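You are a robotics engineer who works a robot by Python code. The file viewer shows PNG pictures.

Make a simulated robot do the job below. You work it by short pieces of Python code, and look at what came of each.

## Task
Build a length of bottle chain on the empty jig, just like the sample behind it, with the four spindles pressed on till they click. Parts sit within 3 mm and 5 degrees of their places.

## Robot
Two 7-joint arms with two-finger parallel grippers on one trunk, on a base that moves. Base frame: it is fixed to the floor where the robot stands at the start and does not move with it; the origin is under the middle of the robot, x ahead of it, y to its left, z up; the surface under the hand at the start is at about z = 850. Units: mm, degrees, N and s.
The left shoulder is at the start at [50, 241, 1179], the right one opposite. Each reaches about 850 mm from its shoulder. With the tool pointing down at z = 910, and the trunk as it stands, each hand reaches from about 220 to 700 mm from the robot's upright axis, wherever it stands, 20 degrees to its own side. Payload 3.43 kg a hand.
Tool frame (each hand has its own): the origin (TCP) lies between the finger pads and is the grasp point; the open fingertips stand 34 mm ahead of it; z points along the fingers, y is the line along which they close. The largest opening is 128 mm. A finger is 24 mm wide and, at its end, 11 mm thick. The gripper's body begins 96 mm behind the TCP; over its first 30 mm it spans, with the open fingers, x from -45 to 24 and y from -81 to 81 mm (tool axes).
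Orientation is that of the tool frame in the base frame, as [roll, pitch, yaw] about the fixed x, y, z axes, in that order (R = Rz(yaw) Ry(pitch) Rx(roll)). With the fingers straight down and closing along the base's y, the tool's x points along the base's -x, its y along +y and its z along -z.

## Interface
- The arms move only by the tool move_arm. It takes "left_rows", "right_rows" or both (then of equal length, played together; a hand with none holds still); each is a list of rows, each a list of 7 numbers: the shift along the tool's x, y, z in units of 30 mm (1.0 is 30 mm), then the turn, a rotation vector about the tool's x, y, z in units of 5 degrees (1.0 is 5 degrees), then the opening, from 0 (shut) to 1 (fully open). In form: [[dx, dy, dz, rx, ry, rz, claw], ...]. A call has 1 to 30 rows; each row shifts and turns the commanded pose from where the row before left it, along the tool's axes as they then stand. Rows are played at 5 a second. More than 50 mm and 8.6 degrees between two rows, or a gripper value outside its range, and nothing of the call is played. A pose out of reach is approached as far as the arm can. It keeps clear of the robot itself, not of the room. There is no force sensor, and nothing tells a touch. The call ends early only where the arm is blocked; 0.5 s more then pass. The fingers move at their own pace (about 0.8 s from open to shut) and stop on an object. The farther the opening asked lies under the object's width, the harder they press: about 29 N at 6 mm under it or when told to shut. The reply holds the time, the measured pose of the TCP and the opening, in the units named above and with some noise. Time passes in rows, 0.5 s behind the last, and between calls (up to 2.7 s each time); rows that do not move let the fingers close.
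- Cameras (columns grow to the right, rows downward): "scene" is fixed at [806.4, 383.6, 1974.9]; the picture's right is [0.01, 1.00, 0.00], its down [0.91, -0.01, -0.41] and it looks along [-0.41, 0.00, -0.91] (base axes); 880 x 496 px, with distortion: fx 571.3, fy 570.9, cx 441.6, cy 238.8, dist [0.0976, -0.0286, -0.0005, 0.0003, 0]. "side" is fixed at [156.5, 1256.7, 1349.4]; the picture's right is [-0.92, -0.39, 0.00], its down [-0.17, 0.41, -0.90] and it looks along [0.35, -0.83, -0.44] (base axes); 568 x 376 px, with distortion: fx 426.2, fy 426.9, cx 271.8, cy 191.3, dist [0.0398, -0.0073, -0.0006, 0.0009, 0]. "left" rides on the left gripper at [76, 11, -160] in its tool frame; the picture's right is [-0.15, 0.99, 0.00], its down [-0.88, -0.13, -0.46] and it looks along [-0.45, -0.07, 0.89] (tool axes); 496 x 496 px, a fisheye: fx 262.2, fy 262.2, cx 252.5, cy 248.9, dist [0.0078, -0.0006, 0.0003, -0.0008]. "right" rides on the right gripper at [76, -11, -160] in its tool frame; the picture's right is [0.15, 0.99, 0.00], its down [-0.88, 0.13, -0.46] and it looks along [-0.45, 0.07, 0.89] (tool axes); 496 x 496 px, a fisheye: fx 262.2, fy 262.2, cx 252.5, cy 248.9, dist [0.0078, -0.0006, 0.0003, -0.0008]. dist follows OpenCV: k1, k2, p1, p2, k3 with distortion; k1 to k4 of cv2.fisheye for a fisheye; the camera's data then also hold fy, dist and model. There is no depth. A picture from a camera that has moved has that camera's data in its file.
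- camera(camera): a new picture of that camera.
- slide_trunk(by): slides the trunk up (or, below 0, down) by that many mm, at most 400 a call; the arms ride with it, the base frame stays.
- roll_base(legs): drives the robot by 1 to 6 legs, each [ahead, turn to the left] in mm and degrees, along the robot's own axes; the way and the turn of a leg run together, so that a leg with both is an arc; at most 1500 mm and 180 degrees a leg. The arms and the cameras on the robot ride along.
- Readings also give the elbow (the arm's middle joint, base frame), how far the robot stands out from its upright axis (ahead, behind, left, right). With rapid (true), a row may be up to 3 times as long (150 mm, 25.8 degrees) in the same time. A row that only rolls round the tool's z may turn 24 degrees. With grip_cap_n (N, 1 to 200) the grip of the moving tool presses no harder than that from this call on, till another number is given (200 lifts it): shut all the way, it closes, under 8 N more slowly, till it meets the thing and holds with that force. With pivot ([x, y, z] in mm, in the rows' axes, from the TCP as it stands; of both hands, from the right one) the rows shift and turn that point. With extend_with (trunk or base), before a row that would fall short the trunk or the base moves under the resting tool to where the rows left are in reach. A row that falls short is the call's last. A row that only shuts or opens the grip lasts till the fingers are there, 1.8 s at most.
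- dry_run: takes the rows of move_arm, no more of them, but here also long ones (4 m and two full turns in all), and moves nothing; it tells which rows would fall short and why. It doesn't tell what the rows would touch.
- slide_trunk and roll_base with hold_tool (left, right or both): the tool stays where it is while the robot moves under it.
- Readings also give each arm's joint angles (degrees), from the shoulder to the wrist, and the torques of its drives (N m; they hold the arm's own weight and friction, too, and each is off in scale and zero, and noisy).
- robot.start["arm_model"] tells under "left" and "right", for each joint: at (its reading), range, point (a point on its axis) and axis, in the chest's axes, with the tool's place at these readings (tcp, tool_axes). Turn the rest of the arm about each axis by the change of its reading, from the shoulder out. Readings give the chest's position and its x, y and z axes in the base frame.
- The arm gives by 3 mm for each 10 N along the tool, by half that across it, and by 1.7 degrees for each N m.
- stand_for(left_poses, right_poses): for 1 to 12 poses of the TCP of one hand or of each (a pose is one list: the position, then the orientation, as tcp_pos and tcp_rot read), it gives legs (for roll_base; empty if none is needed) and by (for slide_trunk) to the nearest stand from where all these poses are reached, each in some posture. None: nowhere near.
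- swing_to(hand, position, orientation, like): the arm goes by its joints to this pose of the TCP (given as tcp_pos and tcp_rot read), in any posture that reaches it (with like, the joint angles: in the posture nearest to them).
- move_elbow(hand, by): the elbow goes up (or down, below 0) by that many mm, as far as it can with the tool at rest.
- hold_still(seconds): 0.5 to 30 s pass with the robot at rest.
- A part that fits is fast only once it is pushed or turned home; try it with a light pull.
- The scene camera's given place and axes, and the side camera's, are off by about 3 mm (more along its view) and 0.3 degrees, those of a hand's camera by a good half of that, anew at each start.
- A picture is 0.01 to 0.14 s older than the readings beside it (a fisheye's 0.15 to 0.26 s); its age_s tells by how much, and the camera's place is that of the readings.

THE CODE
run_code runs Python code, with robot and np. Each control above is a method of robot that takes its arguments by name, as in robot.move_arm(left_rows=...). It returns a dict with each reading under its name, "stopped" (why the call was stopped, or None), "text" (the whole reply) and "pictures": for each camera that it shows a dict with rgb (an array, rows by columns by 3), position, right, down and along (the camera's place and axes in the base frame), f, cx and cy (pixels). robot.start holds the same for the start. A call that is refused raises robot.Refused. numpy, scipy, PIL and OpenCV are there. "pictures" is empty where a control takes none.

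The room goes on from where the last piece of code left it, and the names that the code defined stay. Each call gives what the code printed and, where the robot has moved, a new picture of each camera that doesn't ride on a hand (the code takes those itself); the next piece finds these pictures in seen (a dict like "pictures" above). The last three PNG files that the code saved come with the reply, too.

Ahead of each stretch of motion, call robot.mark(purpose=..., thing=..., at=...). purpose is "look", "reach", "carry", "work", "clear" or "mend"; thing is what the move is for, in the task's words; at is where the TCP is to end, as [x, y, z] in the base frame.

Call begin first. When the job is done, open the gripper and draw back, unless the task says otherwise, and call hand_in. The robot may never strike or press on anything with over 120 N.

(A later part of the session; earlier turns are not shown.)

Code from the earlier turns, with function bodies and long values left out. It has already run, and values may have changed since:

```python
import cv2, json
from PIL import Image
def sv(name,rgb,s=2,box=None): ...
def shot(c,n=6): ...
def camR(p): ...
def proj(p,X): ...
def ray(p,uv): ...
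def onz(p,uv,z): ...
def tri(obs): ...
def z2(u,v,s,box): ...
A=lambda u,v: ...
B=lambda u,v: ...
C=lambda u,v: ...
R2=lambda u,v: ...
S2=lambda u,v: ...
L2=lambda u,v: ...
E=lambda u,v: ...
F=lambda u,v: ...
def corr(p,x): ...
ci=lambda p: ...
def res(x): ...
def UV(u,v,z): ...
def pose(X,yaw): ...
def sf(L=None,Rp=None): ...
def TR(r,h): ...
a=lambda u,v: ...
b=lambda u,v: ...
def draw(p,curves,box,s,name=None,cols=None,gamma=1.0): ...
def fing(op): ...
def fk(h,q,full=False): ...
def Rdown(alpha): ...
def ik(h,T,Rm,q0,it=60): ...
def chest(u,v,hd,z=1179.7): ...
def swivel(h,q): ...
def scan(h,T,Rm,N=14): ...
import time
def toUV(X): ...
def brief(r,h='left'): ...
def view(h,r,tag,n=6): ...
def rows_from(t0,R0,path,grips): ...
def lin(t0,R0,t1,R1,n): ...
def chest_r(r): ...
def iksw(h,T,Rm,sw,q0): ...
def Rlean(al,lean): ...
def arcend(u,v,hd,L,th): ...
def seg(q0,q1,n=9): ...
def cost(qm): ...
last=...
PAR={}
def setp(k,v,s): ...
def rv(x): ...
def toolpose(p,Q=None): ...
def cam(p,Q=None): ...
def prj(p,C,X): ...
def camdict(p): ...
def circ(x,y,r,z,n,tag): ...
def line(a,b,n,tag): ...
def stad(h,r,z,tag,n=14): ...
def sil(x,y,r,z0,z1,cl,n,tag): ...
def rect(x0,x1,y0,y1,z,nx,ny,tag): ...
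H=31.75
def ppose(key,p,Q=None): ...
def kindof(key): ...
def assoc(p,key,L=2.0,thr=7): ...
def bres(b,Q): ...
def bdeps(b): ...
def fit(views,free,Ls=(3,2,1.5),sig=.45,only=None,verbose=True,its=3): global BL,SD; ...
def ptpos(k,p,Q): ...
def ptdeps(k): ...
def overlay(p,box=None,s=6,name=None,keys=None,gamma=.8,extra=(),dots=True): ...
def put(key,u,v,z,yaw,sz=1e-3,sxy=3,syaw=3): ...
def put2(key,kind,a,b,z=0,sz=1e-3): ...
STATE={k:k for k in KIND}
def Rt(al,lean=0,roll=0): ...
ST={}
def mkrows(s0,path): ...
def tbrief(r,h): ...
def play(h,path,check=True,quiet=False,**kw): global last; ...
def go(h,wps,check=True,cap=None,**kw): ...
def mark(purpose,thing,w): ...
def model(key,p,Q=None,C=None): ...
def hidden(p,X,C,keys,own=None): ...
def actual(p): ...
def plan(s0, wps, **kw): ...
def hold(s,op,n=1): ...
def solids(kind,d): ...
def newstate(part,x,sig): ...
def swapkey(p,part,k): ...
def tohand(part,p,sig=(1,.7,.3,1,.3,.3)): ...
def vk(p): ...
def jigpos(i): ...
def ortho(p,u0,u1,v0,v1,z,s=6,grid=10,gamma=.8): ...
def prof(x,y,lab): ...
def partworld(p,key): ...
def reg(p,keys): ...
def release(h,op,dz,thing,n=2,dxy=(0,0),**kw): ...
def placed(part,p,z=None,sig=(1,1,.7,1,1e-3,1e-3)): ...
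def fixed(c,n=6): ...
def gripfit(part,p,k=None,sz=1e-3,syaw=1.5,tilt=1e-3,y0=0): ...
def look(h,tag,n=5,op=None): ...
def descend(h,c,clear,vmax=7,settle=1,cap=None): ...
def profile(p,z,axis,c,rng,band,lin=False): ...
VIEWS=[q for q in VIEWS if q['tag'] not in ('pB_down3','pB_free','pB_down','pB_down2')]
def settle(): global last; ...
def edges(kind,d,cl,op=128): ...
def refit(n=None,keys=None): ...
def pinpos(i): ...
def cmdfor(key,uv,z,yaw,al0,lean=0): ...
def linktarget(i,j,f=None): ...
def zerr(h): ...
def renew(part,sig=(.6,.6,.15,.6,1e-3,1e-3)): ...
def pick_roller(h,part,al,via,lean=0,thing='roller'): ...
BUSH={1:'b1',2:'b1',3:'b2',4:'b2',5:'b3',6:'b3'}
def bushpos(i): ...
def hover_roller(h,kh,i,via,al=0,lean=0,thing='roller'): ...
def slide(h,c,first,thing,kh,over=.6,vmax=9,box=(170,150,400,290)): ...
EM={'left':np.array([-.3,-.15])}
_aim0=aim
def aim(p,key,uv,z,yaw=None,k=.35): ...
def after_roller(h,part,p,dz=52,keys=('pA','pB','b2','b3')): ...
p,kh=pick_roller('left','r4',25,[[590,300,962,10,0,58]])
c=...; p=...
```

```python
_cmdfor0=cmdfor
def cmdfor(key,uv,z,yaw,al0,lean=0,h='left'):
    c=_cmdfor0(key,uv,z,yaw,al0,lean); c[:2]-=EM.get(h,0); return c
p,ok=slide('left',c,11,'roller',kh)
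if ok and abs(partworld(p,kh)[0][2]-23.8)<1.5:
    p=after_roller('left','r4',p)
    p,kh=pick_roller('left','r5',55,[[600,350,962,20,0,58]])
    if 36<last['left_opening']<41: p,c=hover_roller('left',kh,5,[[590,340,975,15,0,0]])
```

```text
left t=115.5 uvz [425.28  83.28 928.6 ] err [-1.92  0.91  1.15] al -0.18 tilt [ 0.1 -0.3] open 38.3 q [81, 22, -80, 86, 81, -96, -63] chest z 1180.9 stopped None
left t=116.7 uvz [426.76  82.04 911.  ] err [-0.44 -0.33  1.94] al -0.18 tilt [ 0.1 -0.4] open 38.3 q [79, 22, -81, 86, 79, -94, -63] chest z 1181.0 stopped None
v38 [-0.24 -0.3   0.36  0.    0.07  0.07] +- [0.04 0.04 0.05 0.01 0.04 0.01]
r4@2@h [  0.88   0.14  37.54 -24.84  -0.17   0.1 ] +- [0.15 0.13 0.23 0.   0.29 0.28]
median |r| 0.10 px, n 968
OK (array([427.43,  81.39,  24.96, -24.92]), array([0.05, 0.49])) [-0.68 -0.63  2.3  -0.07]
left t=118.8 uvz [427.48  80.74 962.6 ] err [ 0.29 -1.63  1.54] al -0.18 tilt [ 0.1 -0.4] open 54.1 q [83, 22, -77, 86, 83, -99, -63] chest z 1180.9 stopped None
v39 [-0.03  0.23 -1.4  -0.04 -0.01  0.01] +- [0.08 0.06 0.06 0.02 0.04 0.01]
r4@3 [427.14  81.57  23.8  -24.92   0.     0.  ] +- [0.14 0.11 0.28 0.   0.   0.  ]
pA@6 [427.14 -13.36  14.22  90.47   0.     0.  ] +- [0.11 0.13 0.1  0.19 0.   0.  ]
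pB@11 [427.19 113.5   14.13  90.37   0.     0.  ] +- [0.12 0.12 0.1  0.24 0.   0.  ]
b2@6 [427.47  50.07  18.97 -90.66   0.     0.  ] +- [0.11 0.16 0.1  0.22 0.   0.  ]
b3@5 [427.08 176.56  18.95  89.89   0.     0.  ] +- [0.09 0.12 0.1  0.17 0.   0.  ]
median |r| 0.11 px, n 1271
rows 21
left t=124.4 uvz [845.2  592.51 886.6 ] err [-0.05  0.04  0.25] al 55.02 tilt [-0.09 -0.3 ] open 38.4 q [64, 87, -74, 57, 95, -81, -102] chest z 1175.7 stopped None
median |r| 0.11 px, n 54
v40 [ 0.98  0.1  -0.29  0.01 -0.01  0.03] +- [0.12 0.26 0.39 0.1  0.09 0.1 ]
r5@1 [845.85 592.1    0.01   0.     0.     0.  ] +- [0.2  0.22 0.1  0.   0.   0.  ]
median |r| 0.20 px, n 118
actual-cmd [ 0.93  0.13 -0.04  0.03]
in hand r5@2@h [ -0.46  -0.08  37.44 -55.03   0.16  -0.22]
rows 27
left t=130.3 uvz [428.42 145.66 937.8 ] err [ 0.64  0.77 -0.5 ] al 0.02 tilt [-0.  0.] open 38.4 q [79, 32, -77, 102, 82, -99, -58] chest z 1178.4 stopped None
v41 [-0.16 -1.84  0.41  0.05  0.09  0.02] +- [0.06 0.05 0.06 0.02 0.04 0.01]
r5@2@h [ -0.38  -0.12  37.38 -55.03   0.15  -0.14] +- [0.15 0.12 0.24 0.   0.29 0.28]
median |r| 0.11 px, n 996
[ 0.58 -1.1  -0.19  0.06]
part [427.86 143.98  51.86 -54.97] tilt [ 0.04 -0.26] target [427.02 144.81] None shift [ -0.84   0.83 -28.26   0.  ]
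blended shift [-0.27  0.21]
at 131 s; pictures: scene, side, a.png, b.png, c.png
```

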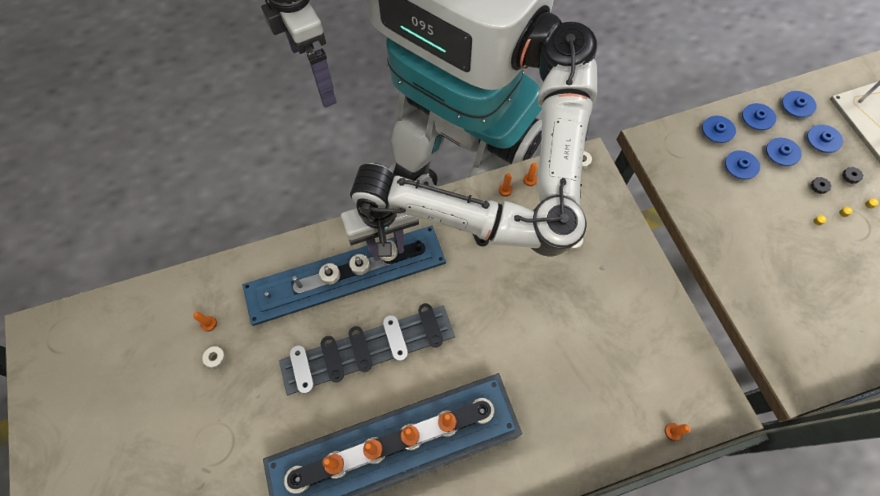

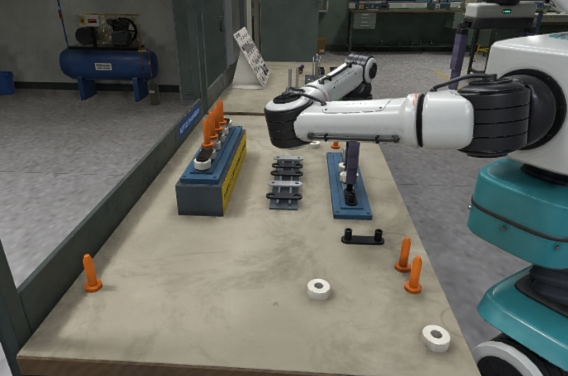

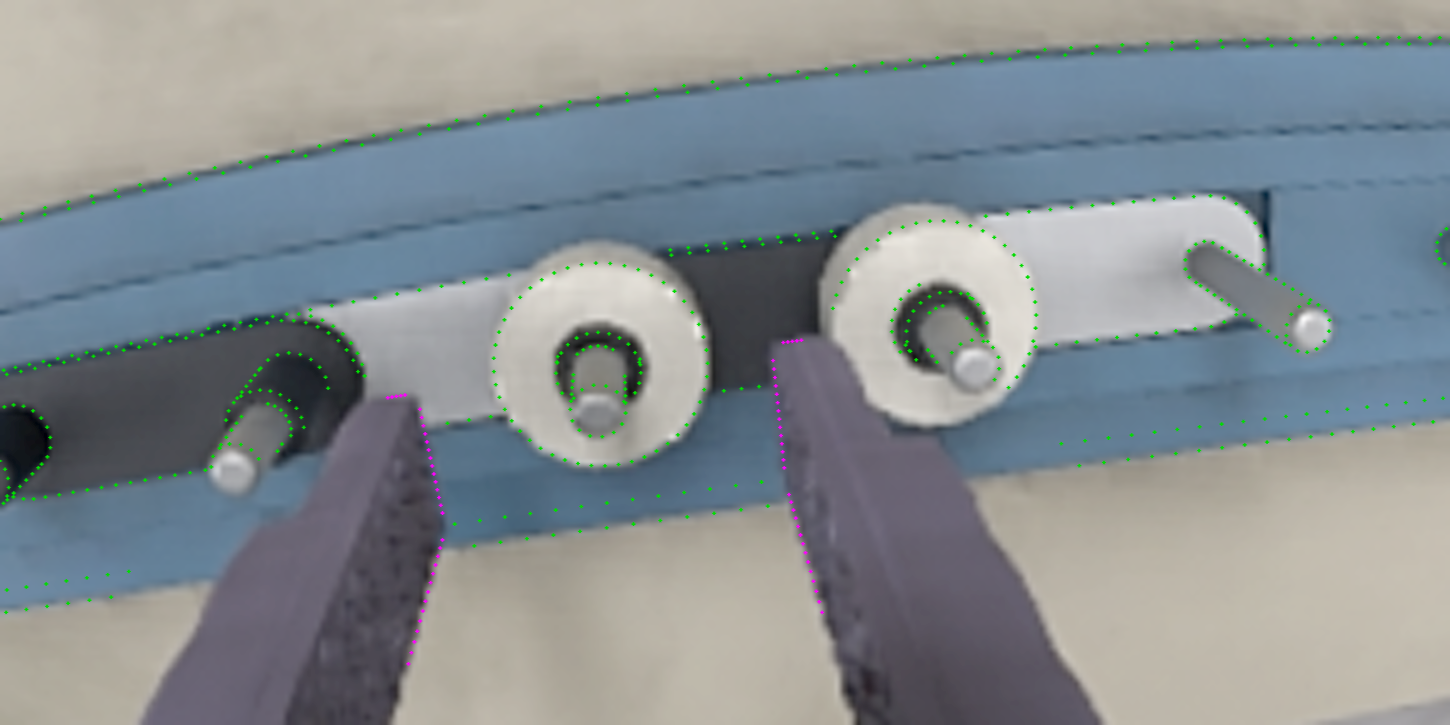

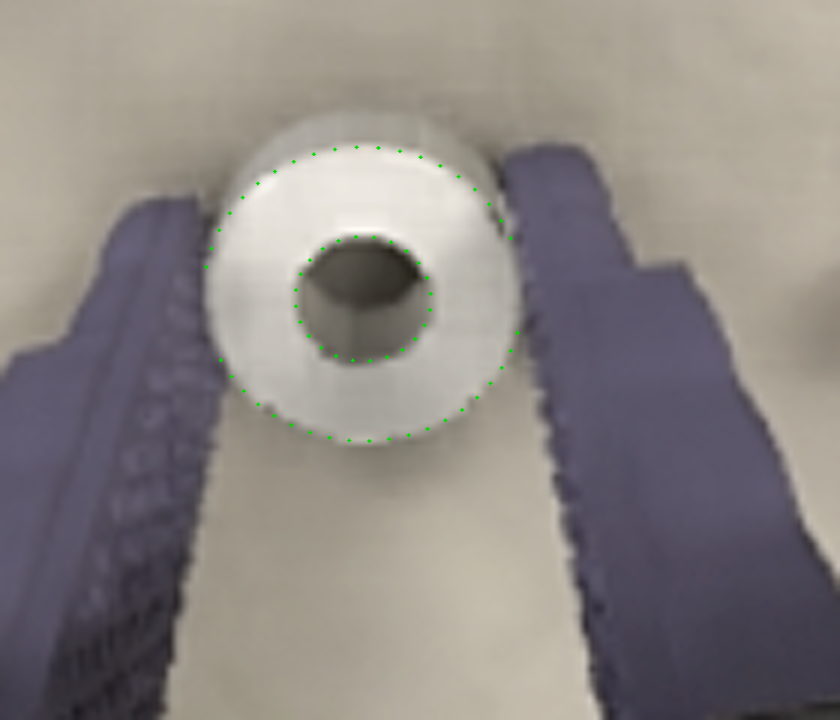

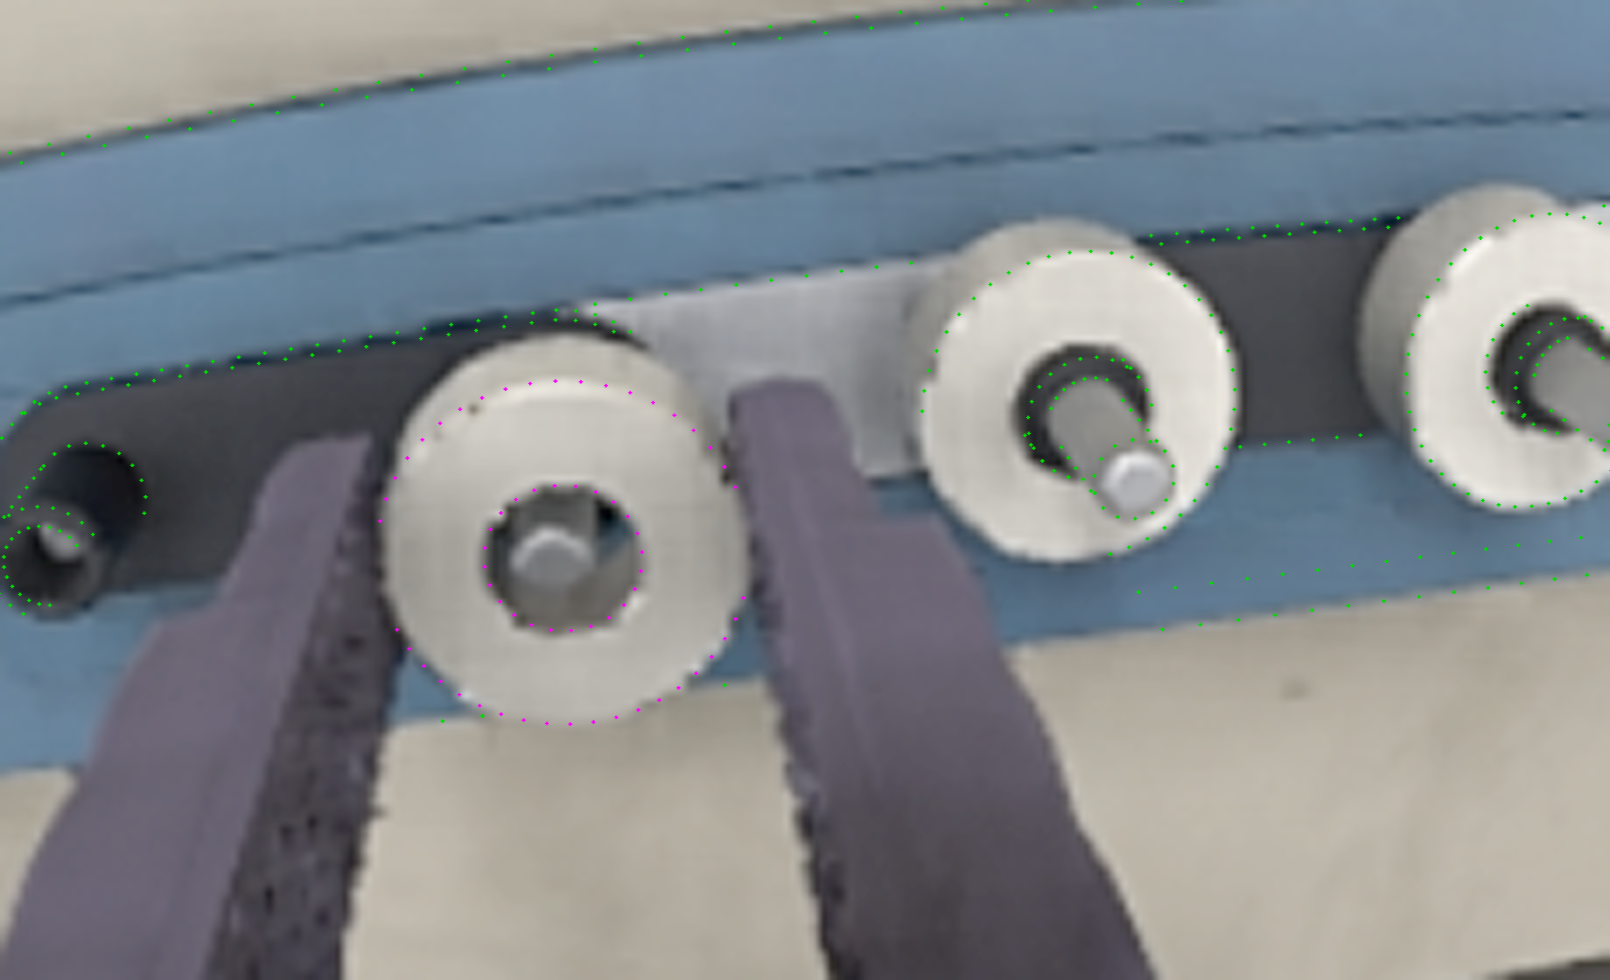

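```python
p,ok=slide('left',c,11,'roller',kh)
if ok and abs(partworld(p,kh)[0][2]-23.8)<1.7:
    p=after_roller('left','r5',p)
    p,kh=pick_roller('left','r2',0,[[535,330,962,0,-4,58]],lean=-6)
    if 36<last['left_opening']<41: p,c=hover_roller('left',kh,6,[[520,350,955,0,-6,0]],lean=-6)
```

```text
left t=132.0 uvz [427.69 145.38 928.4 ] err [0.18 0.27 1.1 ] al 0.02 tilt [-0.  0.] open 38.4 q [78, 32, -77, 102, 81, -98, -58] chest z 1178.4 stopped None
left t=133.2 uvz [427.72 143.89 910.1 ] err [ 0.21 -1.21  0.66] al 0.02 tilt [ 0.  -0.1] open 38.4 q [76, 32, -78, 101, 79, -96, -58] chest z 1178.5 stopped None
v42 [-0.17  0.24  1.09  0.15  0.1   0.04] +- [0.04 0.04 0.05 0.02 0.04 0.01]
r5@2@h [ -0.37  -0.11  37.39 -55.03   0.13  -0.11] +- [0.16 0.13 0.24 0.   0.29 0.28]
median |r| 0.10 px, n 875
OK (array([427.06, 144.29,  24.94, -55.  ]), array([ 0.07, -0.22])) [ 0.04 -0.98  1.75  0.02]
left t=135.1 uvz [428.32 143.79 962.9 ] err [ 0.81 -1.31  1.46] al 0.02 tilt [ 0.  -0.1] open 54.3 q [80, 31, -74, 101, 84, -102, -57] chest z 1178.4 stopped None
v43 [-0.45 -0.7  -1.01  0.04  0.09  0.02] +- [0.09 0.06 0.06 0.02 0.04 0.01]
r5@3 [426.69 144.23  23.72 -55.     0.     0.  ] +- [0.14 0.11 0.28 0.   0.   0.  ]
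pA@7 [427.13 -13.38  14.22  90.36   0.     0.  ] +- [0.1  0.16 0.1  0.16 0.   0.  ]
pB@12 [427.1  113.29  14.14  90.62   0.     0.  ] +- [0.13 0.13 0.1  0.28 0.   0.  ]
b2@7 [427.32  49.88  18.98 -90.67   0.     0.  ] +- [0.12 0.17 0.1  0.24 0.   0.  ]
b3@6 [427.12 176.4   18.94  89.58   0.     0.  ] +- [0.11 0.12 0.1  0.2  0.   0.  ]
median |r| 0.11 px, n 1150
rows 15
left t=139.5 uvz [517.93 526.87 886.9 ] err [ 1.97  0.54 -0.52] al 0.02 tilt [-5.99  0.2 ] open 38.0 q [67, 117, -87, 138, 89, -72, -105] chest z 1177.5 stopped None
median |r| 0.10 px, n 26
v44 [ 0.39 -0.67  0.24 -0.04  0.    0.05] +- [0.38 0.38 0.36 0.09 0.1  0.09]
r2@1 [512.68 526.31   0.     0.     0.     0.  ] +- [0.36 0.39 0.1  0.   0.   0.  ]
median |r| 0.11 px, n 89
actual-cmd [ 2.36 -0.13 -0.28  0.05]
in hand r2@2@h [-1.6  -0.01 38.65 -0.03 -0.16 -6.01]
rows 15
left t=142.9 uvz [434.09 206.13 938.3 ] err [ 0.81 -2.16 -0.84] al -0.08 tilt [-5.99 -0.09] open 38.0 q [76, 45, -73, 113, 89, -97, -58] chest z 1173.5 stopped None
v45 [-0.13  0.35  0.28 -0.06  0.06  0.06] +- [0.07 0.05 0.06 0.02 0.05 0.01]
r2@2@h [-1.6   0.08 38.58 -0.03 -0.19 -5.95] +- [0.15 0.12 0.24 0.   0.29 0.27]
median |r| 0.10 px, n 940
[ 0.68 -1.49 -0.56 -0.01]
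part [428.24 206.65  51.52  -0.03] tilt [0.18 0.3 ] target [427.35 208.15] None shift [ -0.9    1.5  -27.92   0.  ]
blended shift [-0.26  0.63]
at 143 s; pictures: scene, side, a.png, b.png, c.png
```

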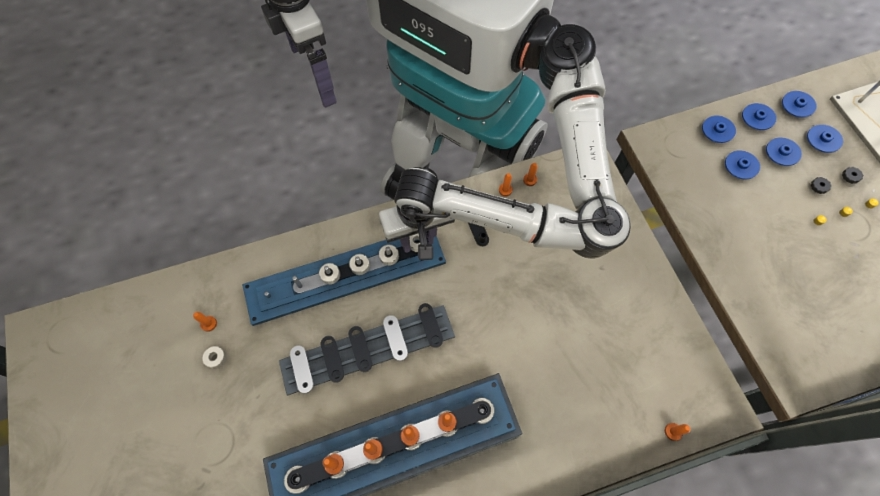

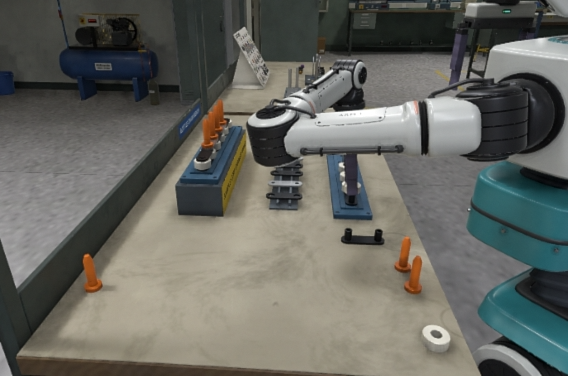

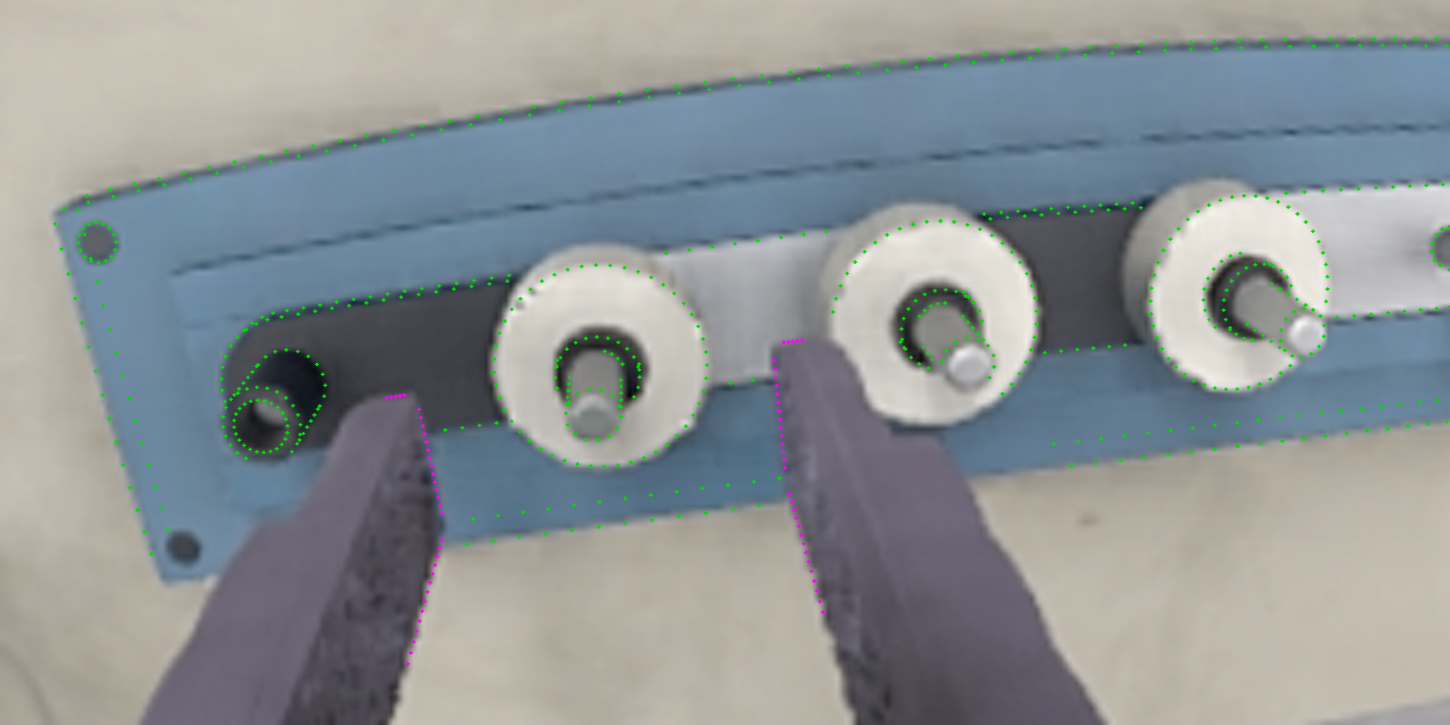

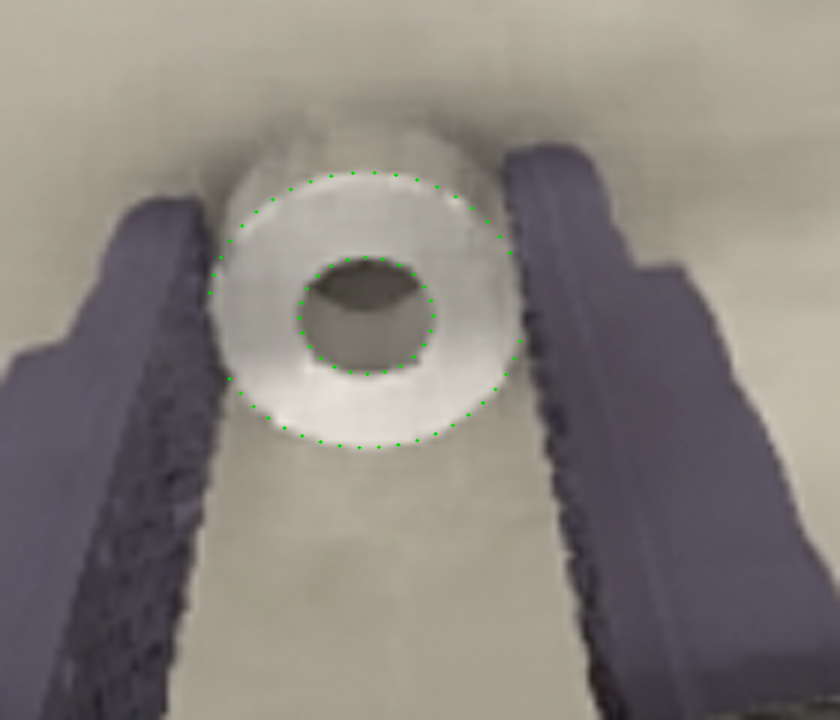

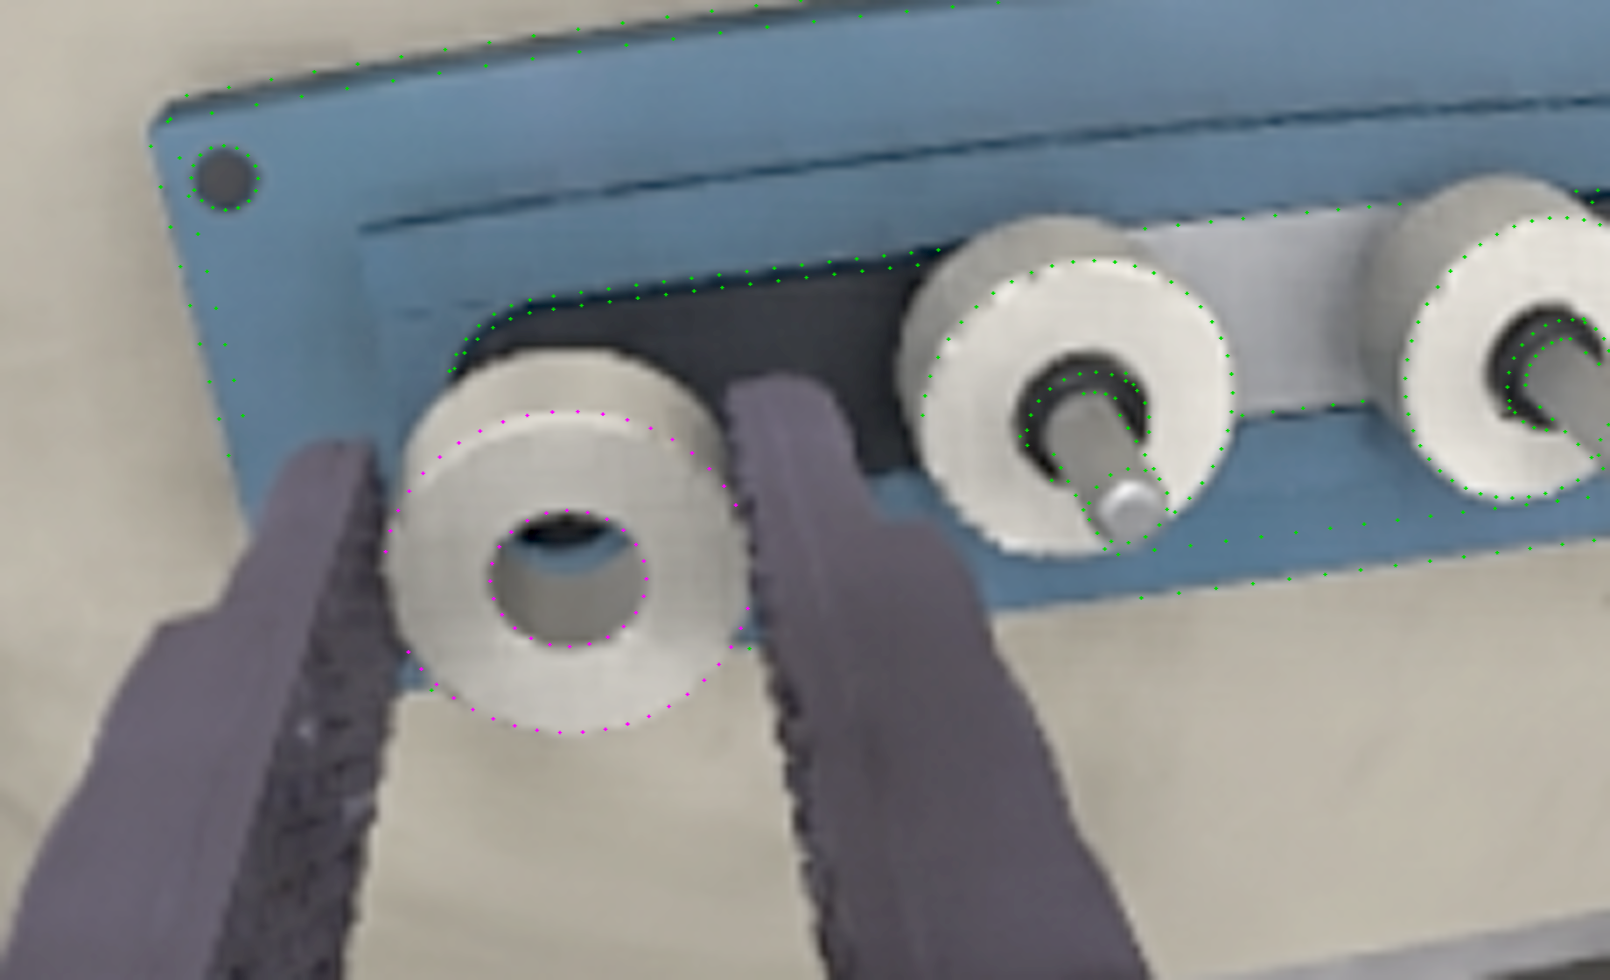

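```python
c=aim(p,kh,bushpos(6),23.6,k=.65)
p,ok=slide('left',c,11,'roller',kh)
print(last['left_elbow'],toUV(last['left_elbow']))
```

```text
part [428.24 206.65  51.52  -0.03] tilt [0.18 0.3 ] target [427.35 208.15] None shift [ -0.9    1.5  -27.92   0.  ]
blended shift [-0.55  1.03]
left t=144.6 uvz [432.77 208.47 928.2 ] err [ 0.04 -0.85  0.06] al -0.08 tilt [-5.99  0.01] open 38.0 q [75, 45, -74, 114, 88, -96, -58] chest z 1173.5 stopped None
left t=145.9 uvz [434.76 209.38 912.2 ] err [2.04 0.06 1.58] al -0.08 tilt [-5.99  0.01] open 38.0 q [73, 45, -75, 113, 86, -94, -59] chest z 1173.6 stopped None
v46 [-1.26 -0.46 -0.34 -0.05  0.11  0.12] +- [0.05 0.04 0.05 0.02 0.04 0.01]
r2@2@h [-1.56 -0.01 38.62 -0.03 -0.23 -5.97] +- [0.15 0.12 0.23 0.   0.28 0.26]
median |r| 0.19 px, n 793
OK (array([427.78, 208.88,  24.77,   0.01]), array([0.23, 0.31])) [ 0.77 -0.4   1.24  0.02]
[405.5, 639.3, 1110.5] [ 588.9   475.75 1110.5 ]
at 146 s; pictures: scene, side, c.png
```

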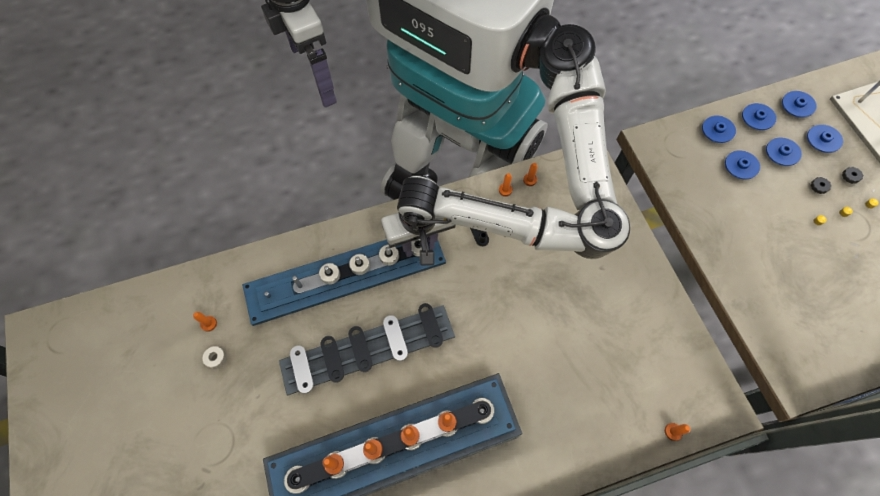

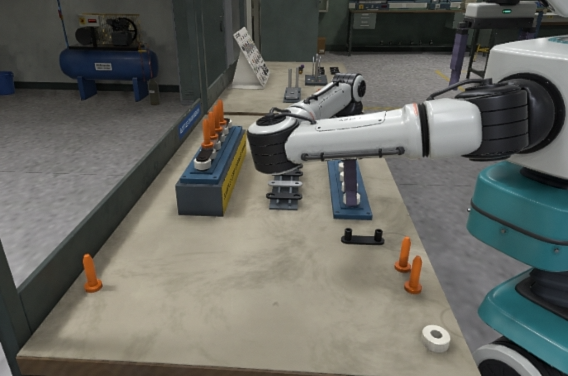

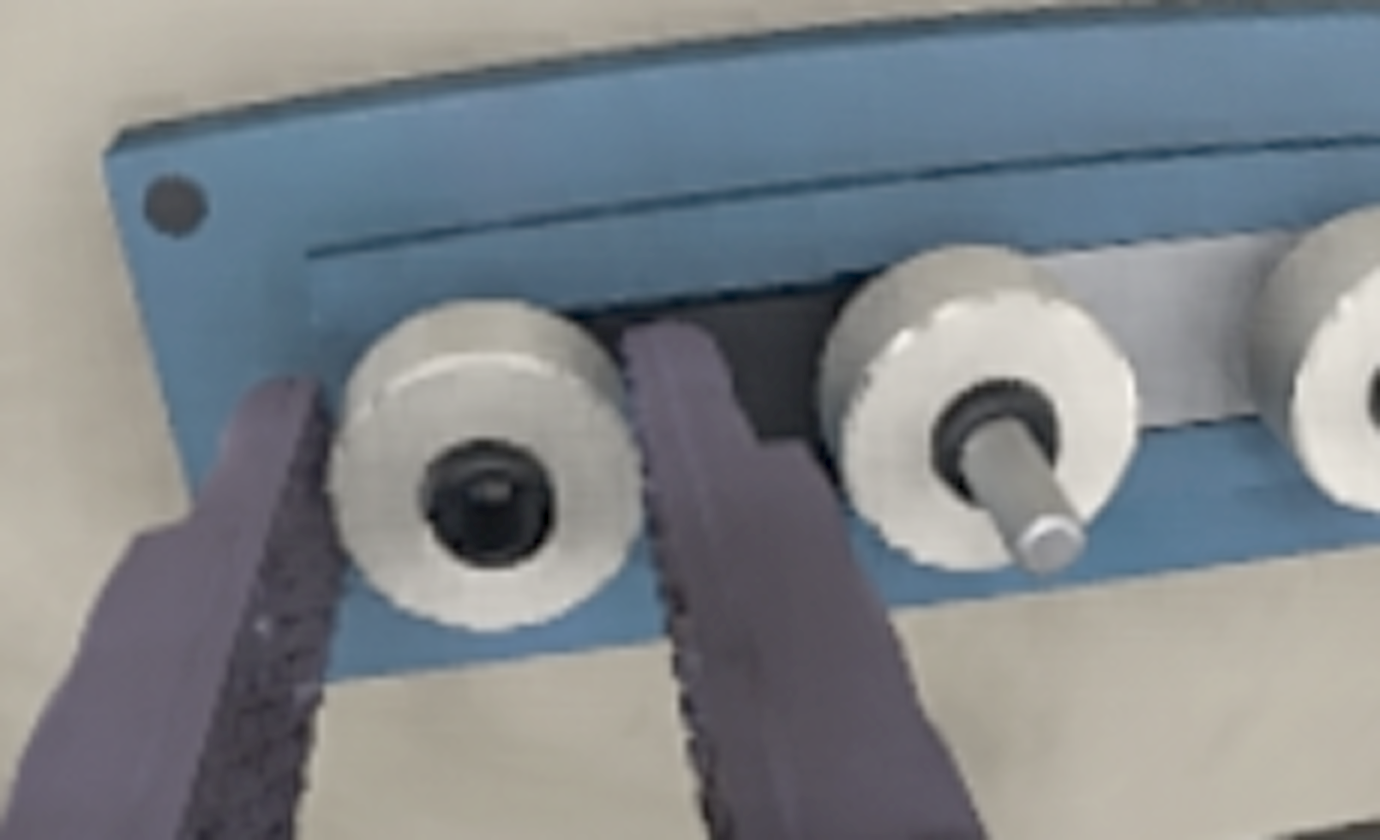

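```python
t0=time.time(); refit(keys=['m_left','m_right','tz','d_roller','d_inner','d_outer','d_bush','d_fing','d_spindle','i1','i2','i3','o1','o2','s3','jig']); print(time.time()-t0)
ims=[]
for q in VIEWS:
    if q['tag'] in('pA_pre','pB_after','b3_hover'):
        im=ortho(q,540,645,0,230,PAR['tz'][0]+16,s=6)
        for u in range(550,645,10): cv2.line(im,(0,(645-u)*6),(25,(645-u)*6),(255,0,0),1); cv2.putText(im,str(u),(28,(645-u)*6+4),0,.45,(255,0,0),1)
        ims.append(im); print(q['tag'],profile(q,16,'u',np.array([592,142.]),(-25,25),(-8,8)))
Image.fromarray(np.vstack(ims[:2])).save('a.png')
```

```text
median |r| 0.12 px, n 32868
m_left [-1.08  1.35  2.82  0.21 -0.06 -0.13] [0.1  0.08 0.15 0.02 0.02 0.02]
m_right [ 0.75  1.93  3.39 -0.17 -0.15 -0.01] [0.2  0.22 0.19 0.05 0.06 0.04]
tz [848.92] [0.18]
d_roller [19.64 17.18  8.36] [0.01 0.06 0.02]
d_inner [14.49  4.78  8.35] [0.02 0.12 0.03]
d_outer [14.63  4.5   4.94] [0.02 0.29 0.02]
d_bush [14.43  4.61  7.62 27.9   5.26] [0.02 0.06 0.02 0.05 0.02]
d_fing [ 0.58 11.73  0.01] [0.04 0.05 0.13]
d_spindle [14.8   7.21  7.75 67.59] [0.04 0.12 0.02 2.  ]
i1 [592.44 -20.83  15.6    0.     0.     0.  ] [0.11 0.11 0.15 0.09 0.   0.  ]
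i2 [591.53  35.35  15.63   0.1    0.     0.  ] [0.1  0.1  0.13 0.07 0.   0.  ]
i3 [591.73 179.6   15.51   0.07   0.     0.  ] [0.09 0.09 0.12 0.06 0.   0.  ]
o1 [592.02 -80.59  16.02   0.15   0.     0.  ] [0.12 0.12 0.32 0.09 0.   0.  ]
o2 [593.19 106.04  15.96   0.06   0.     0.  ] [0.09 0.09 0.3  0.04 0.   0.  ]
s3 [920.65 539.83   0.     0.     0.     0.  ] [0.19 0.2  0.   0.   0.   0.  ]
jig [426.89  49.33   0.    90.08   0.     0.  ] [0.09 0.09 0.   0.02 0.   0.  ]
14.256150484085083
pA_pre [(-17.3, 35), (-11.95, -78), (-8.15, 47), (12.55, 42), (17.85, -64), (20.6, 40)]
pB_after [(-20.75, -47), (-18.35, 122), (-16.6, -9), (-13.1, -49), (-11.55, 9), (2.75, -16), (7.95, -45), (11.55, 116), (13.4, -13), (16.5, -34), (18.0, 8)]
b3_hover [(-20.9, -39), (-18.3, 114), (-16.6, -11), (-13.15, -43), (-11.4, 7), (2.25, -16), (7.9, -48), (11.55, 113), (13.35, -12), (16.55, -28)]
at 146 s; pictures: a.png
```

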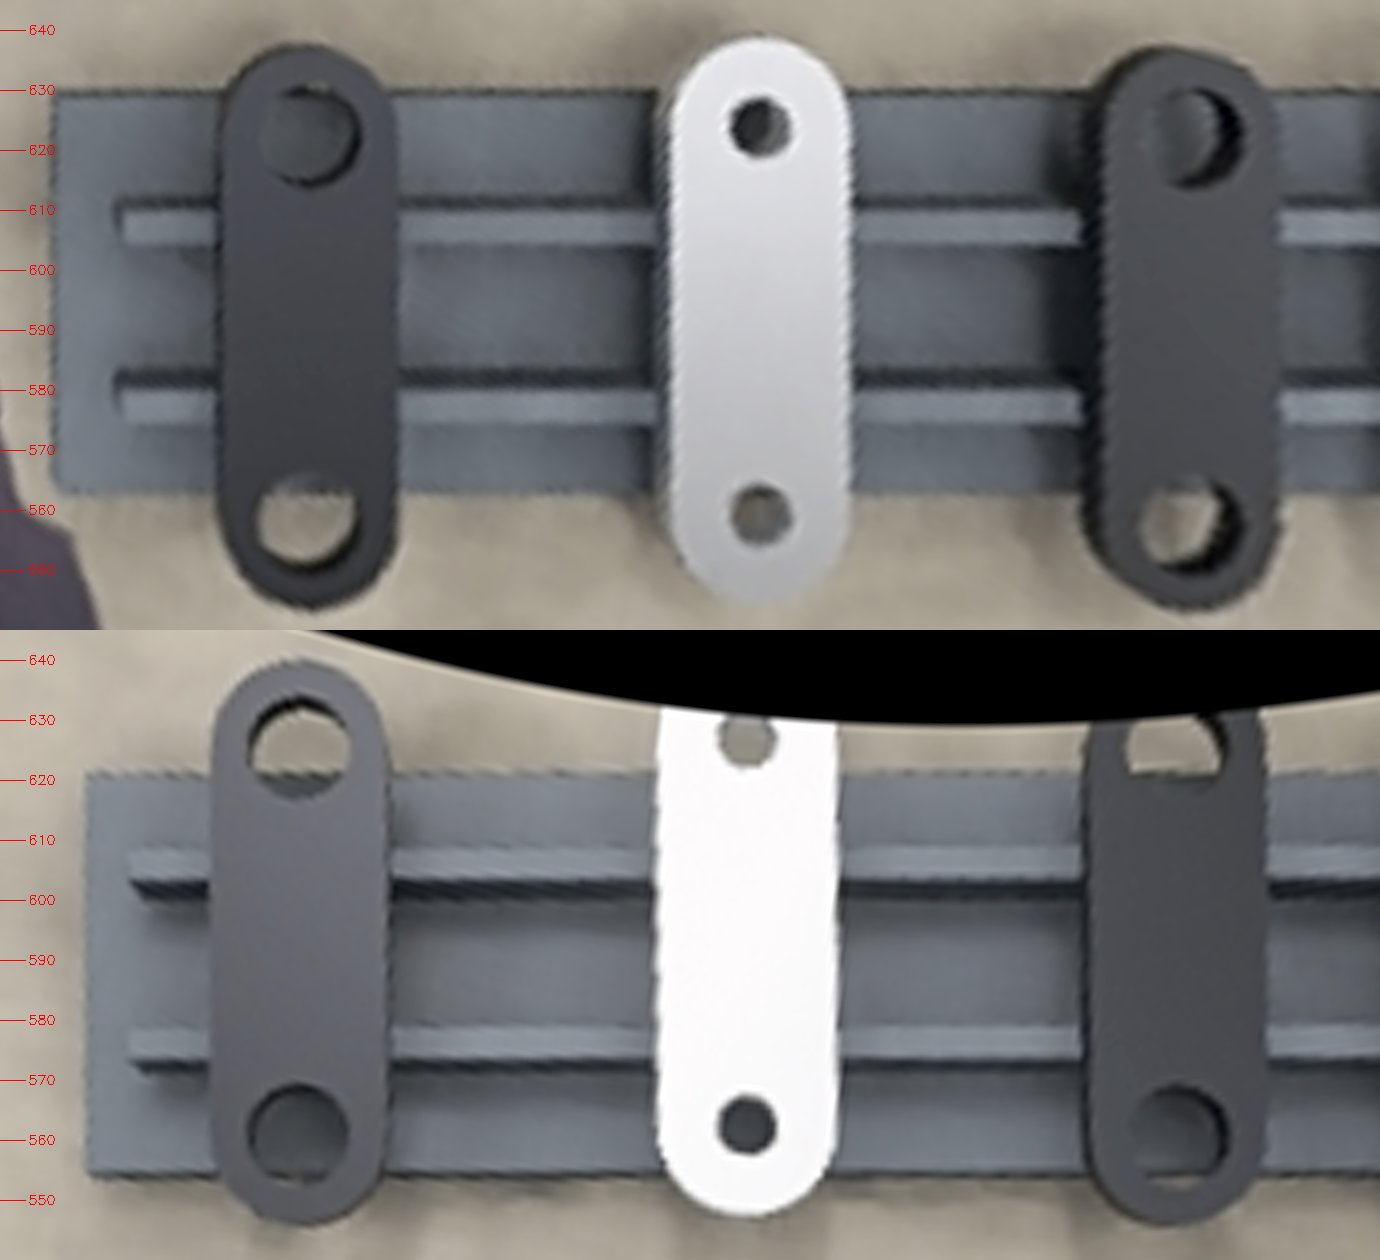

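```python
ks=[placed('r2',p,z=23.7,sig=(1,1,.3,1e-3,1e-3,1e-3))]+[renew(q,(.4,.4,.1,.4,1e-3,1e-3)) for q in ('pB','b2','b3')]
r=release('left',54,50,'roller')
q=look('left','r2_after'); fit([q],[vk(q)]+ks,Ls=(3,2,1.5)); overlay(q,(130,135,420,290),5,'a.png',gamma=.65)
def pick_plate(h,part,al,via,thing,dx=2.5,ztip=14.7):
    x=PAR[STATE[part]]; al=al+((x[3]-al+90)%180-90); g=x[:2]+dx*Rt(al)[:2,0]
    w=[g[0],g[1],PAR['tz'][0]+ztip+34,al,0,42]; mark('reach',thing,w); w1=list(w); w1[2]+=9
    path=plan(ST[h],via+[[g[0],g[1],950,al,0,42],w1],rad=50,vmax=38); path=np.vstack([path,plan(path[-1],[w],vmax=4,acc=4)]); print('rows',len(path))
    r=play(h,np.vstack([path,hold(w,42),hold(w,0)]))
    p=look(h,part+'_grip'); k=gripfit(part,p,syaw=1.5,sz=.3,tilt=.5)
    print('fingertips over the table',toolpose(p)[0][2]-34-PAR['tz'][0])
    overlay(p,(180,150,330,310),6,'b.png',gamma=.6); return p,tohand(part,p,sig=(1,.5,.3,.7,.7,.7))
p,kh=pick_plate('left','i3',0,[],'black inner plate')
```

```text
left t=147.9 uvz [432.9  210.12 961.2 ] err [0.18 0.79 0.58] al -0.08 tilt [-5.99  0.01] open 54.0 q [78, 45, -72, 114, 92, -99, -58] chest z 1175.5 stopped None
v47 [ 0.37 -1.06 -1.24 -0.08  0.07 -0.04] +- [0.09 0.06 0.06 0.02 0.05 0.01]
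r2@3 [427.82 208.87  23.87  -0.11   0.     0.  ] +- [0.15 0.11 0.28 0.   0.   0.  ]
pB@13 [427.2  113.34  14.14  90.64   0.     0.  ] +- [0.13 0.14 0.1  0.24 0.   0.  ]
b2@8 [427.37  50.14  18.97 -90.62   0.     0.  ] +- [0.11 0.16 0.1  0.21 0.   0.  ]
b3@7 [427.03 176.54  18.95  89.56   0.     0.  ] +- [0.12 0.14 0.1  0.25 0.   0.  ]
median |r| 0.11 px, n 1083
rows 12
left t=151.8 uvz [594.18 179.76 900.3 ] err [-0.05  0.16  2.68] al -0.08 tilt [ 0.3 -0.2] open 28.1 q [76, 46, -76, 87, 80, -93, -86] chest z 1178.3 stopped None
median |r| 0.10 px, n 234
v48 [ 0.43 -1.14 -0.19  0.09  0.02 -0.02] +- [0.13 0.08 0.26 0.06 0.08 0.04]
i3@1 [591.56 178.64  15.38  -0.04   0.04  -0.29] +- [0.17 0.13 0.27 0.16 0.48 0.37]
median |r| 0.10 px, n 289
actual-cmd [ 0.38 -0.98  2.49 -0.18]
fingertips over the table 17.188835105402177
in hand i3@2@h [-3.18 -0.08 35.8   0.07  0.16 -0.08]
at 152 s; pictures: scene, side, a.png, b.png
```

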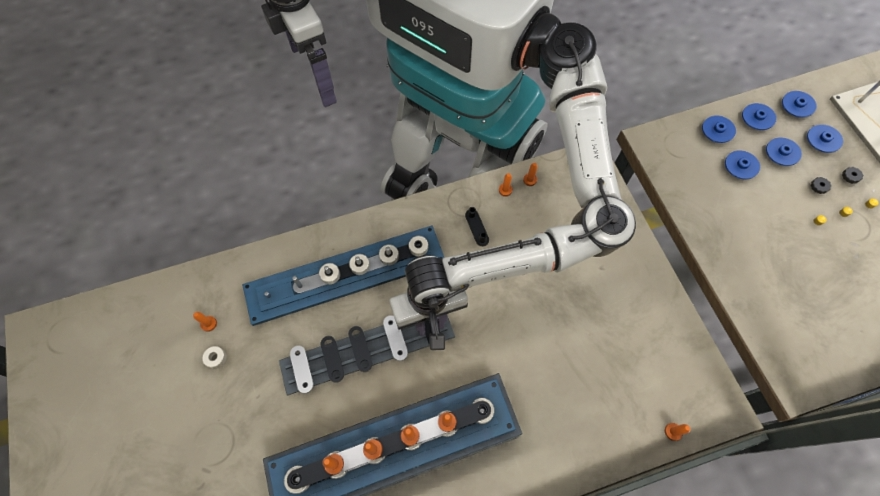

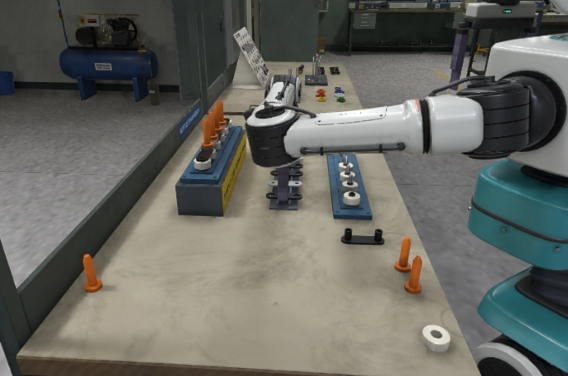

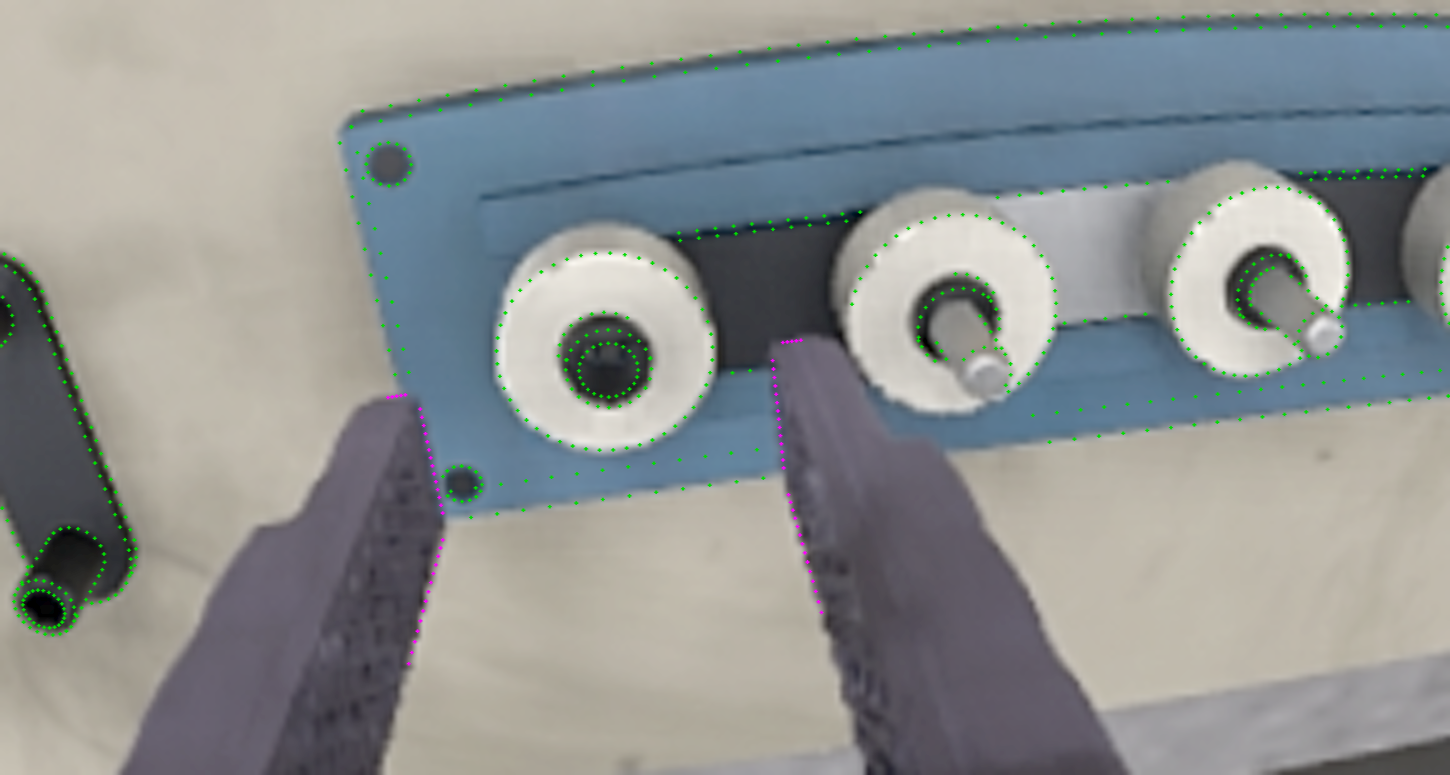

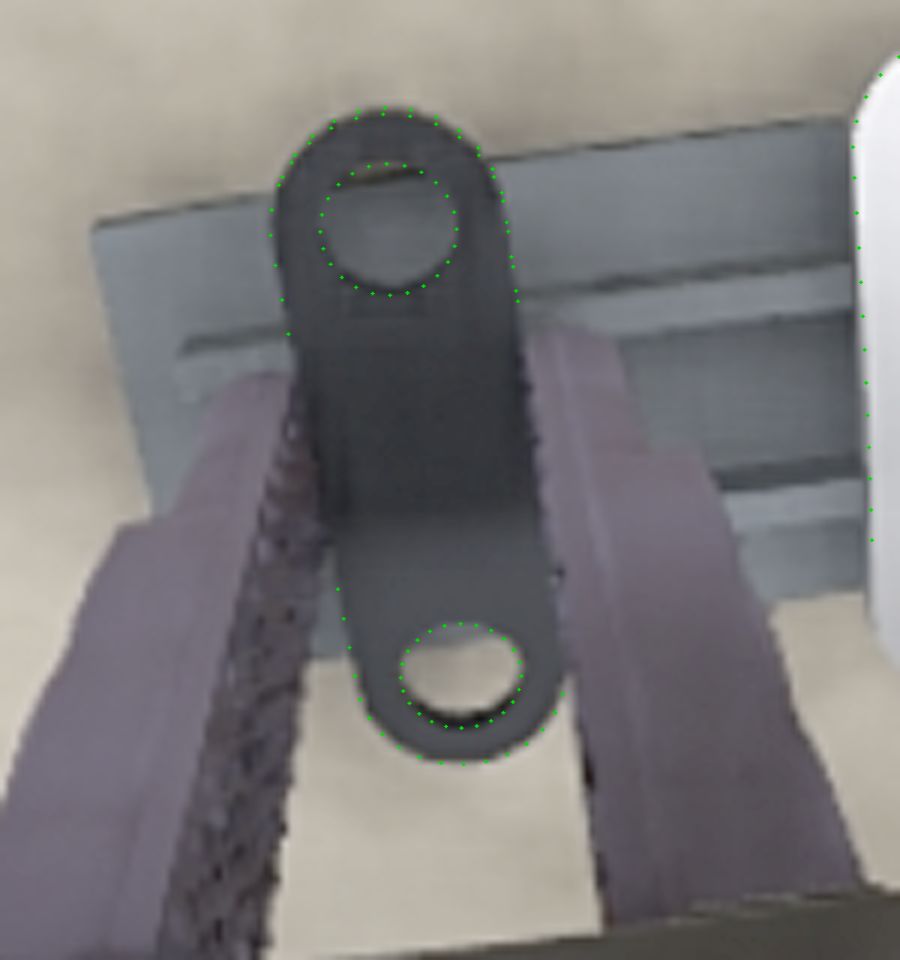

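```python
def hover_plate(h,kh,i,j,al,thing,f,z,zpre=None,via=[]):
    m,yw=linktarget(i,j,f); w=cmdfor(kh,m,z,yw,al,h=h); s=ST[h]; mark('carry',thing,w)
    up=s.copy(); up[2]=935; w1=w.copy(); w1[2]+=(zpre or z)-z
    top=w1+[0,0,14,0,0,0]; mid=(up+top)/2; mid[2]=top[2]; mid[3]=s[3]+(top[3]-s[3])*.55
    path=plan(s,[up]+(via or [mid])+[top,w1],rad=35,vmax=30,wmax=7,acc=10)
    if zpre: path=np.vstack([path,plan(w1,[w],vmax=10,acc=5)])
    print('rows',len(path)); r=play(h,path); settle()
    p=look(h,kh+'_hover'); fit([p],[vk(p),kh],Ls=(3,2,1.5,1.5)); print(actual(p))
    overlay(p,(170,110,340,310),6,'c.png',gamma=.65); return p
p=hover_plate('left',kh,5,6,90,'black inner plate',bushpos,51,77)
m,yw=linktarget(5,6,bushpos); c=aim(p,kh,m,40.8,yw,k=.7)
```

```text
rows 23
left t=156.7 uvz [427.84 178.89 935.4 ] err [ 0.39 -0.97 -0.32] al 89.42 tilt [-0.1  0.1] open 28.1 q [80, 38, -78, 110, 84, -98, 35] chest z 1175.0 stopped None
v49 [-0.33 -0.19  0.11  0.12  0.03 -0.04] +- [0.09 0.11 0.13 0.06 0.06 0.02]
i3@2@h [-3.34 -0.14 35.85 -0.03  0.19 -0.34] +- [0.13 0.09 0.27 0.17 0.66 0.41]
median |r| 0.19 px, n 453
[ 0.06 -1.16 -0.11 -0.1 ]
part [427.27 175.51  50.83  89.36] tilt [ 0.29 -0.56] target [427.03 176.54] 89.56287735213141 shift [ -0.24   1.03 -10.03   0.21]
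blended shift [-0.14  0.73]
at 157 s; pictures: scene, side, c.png
```

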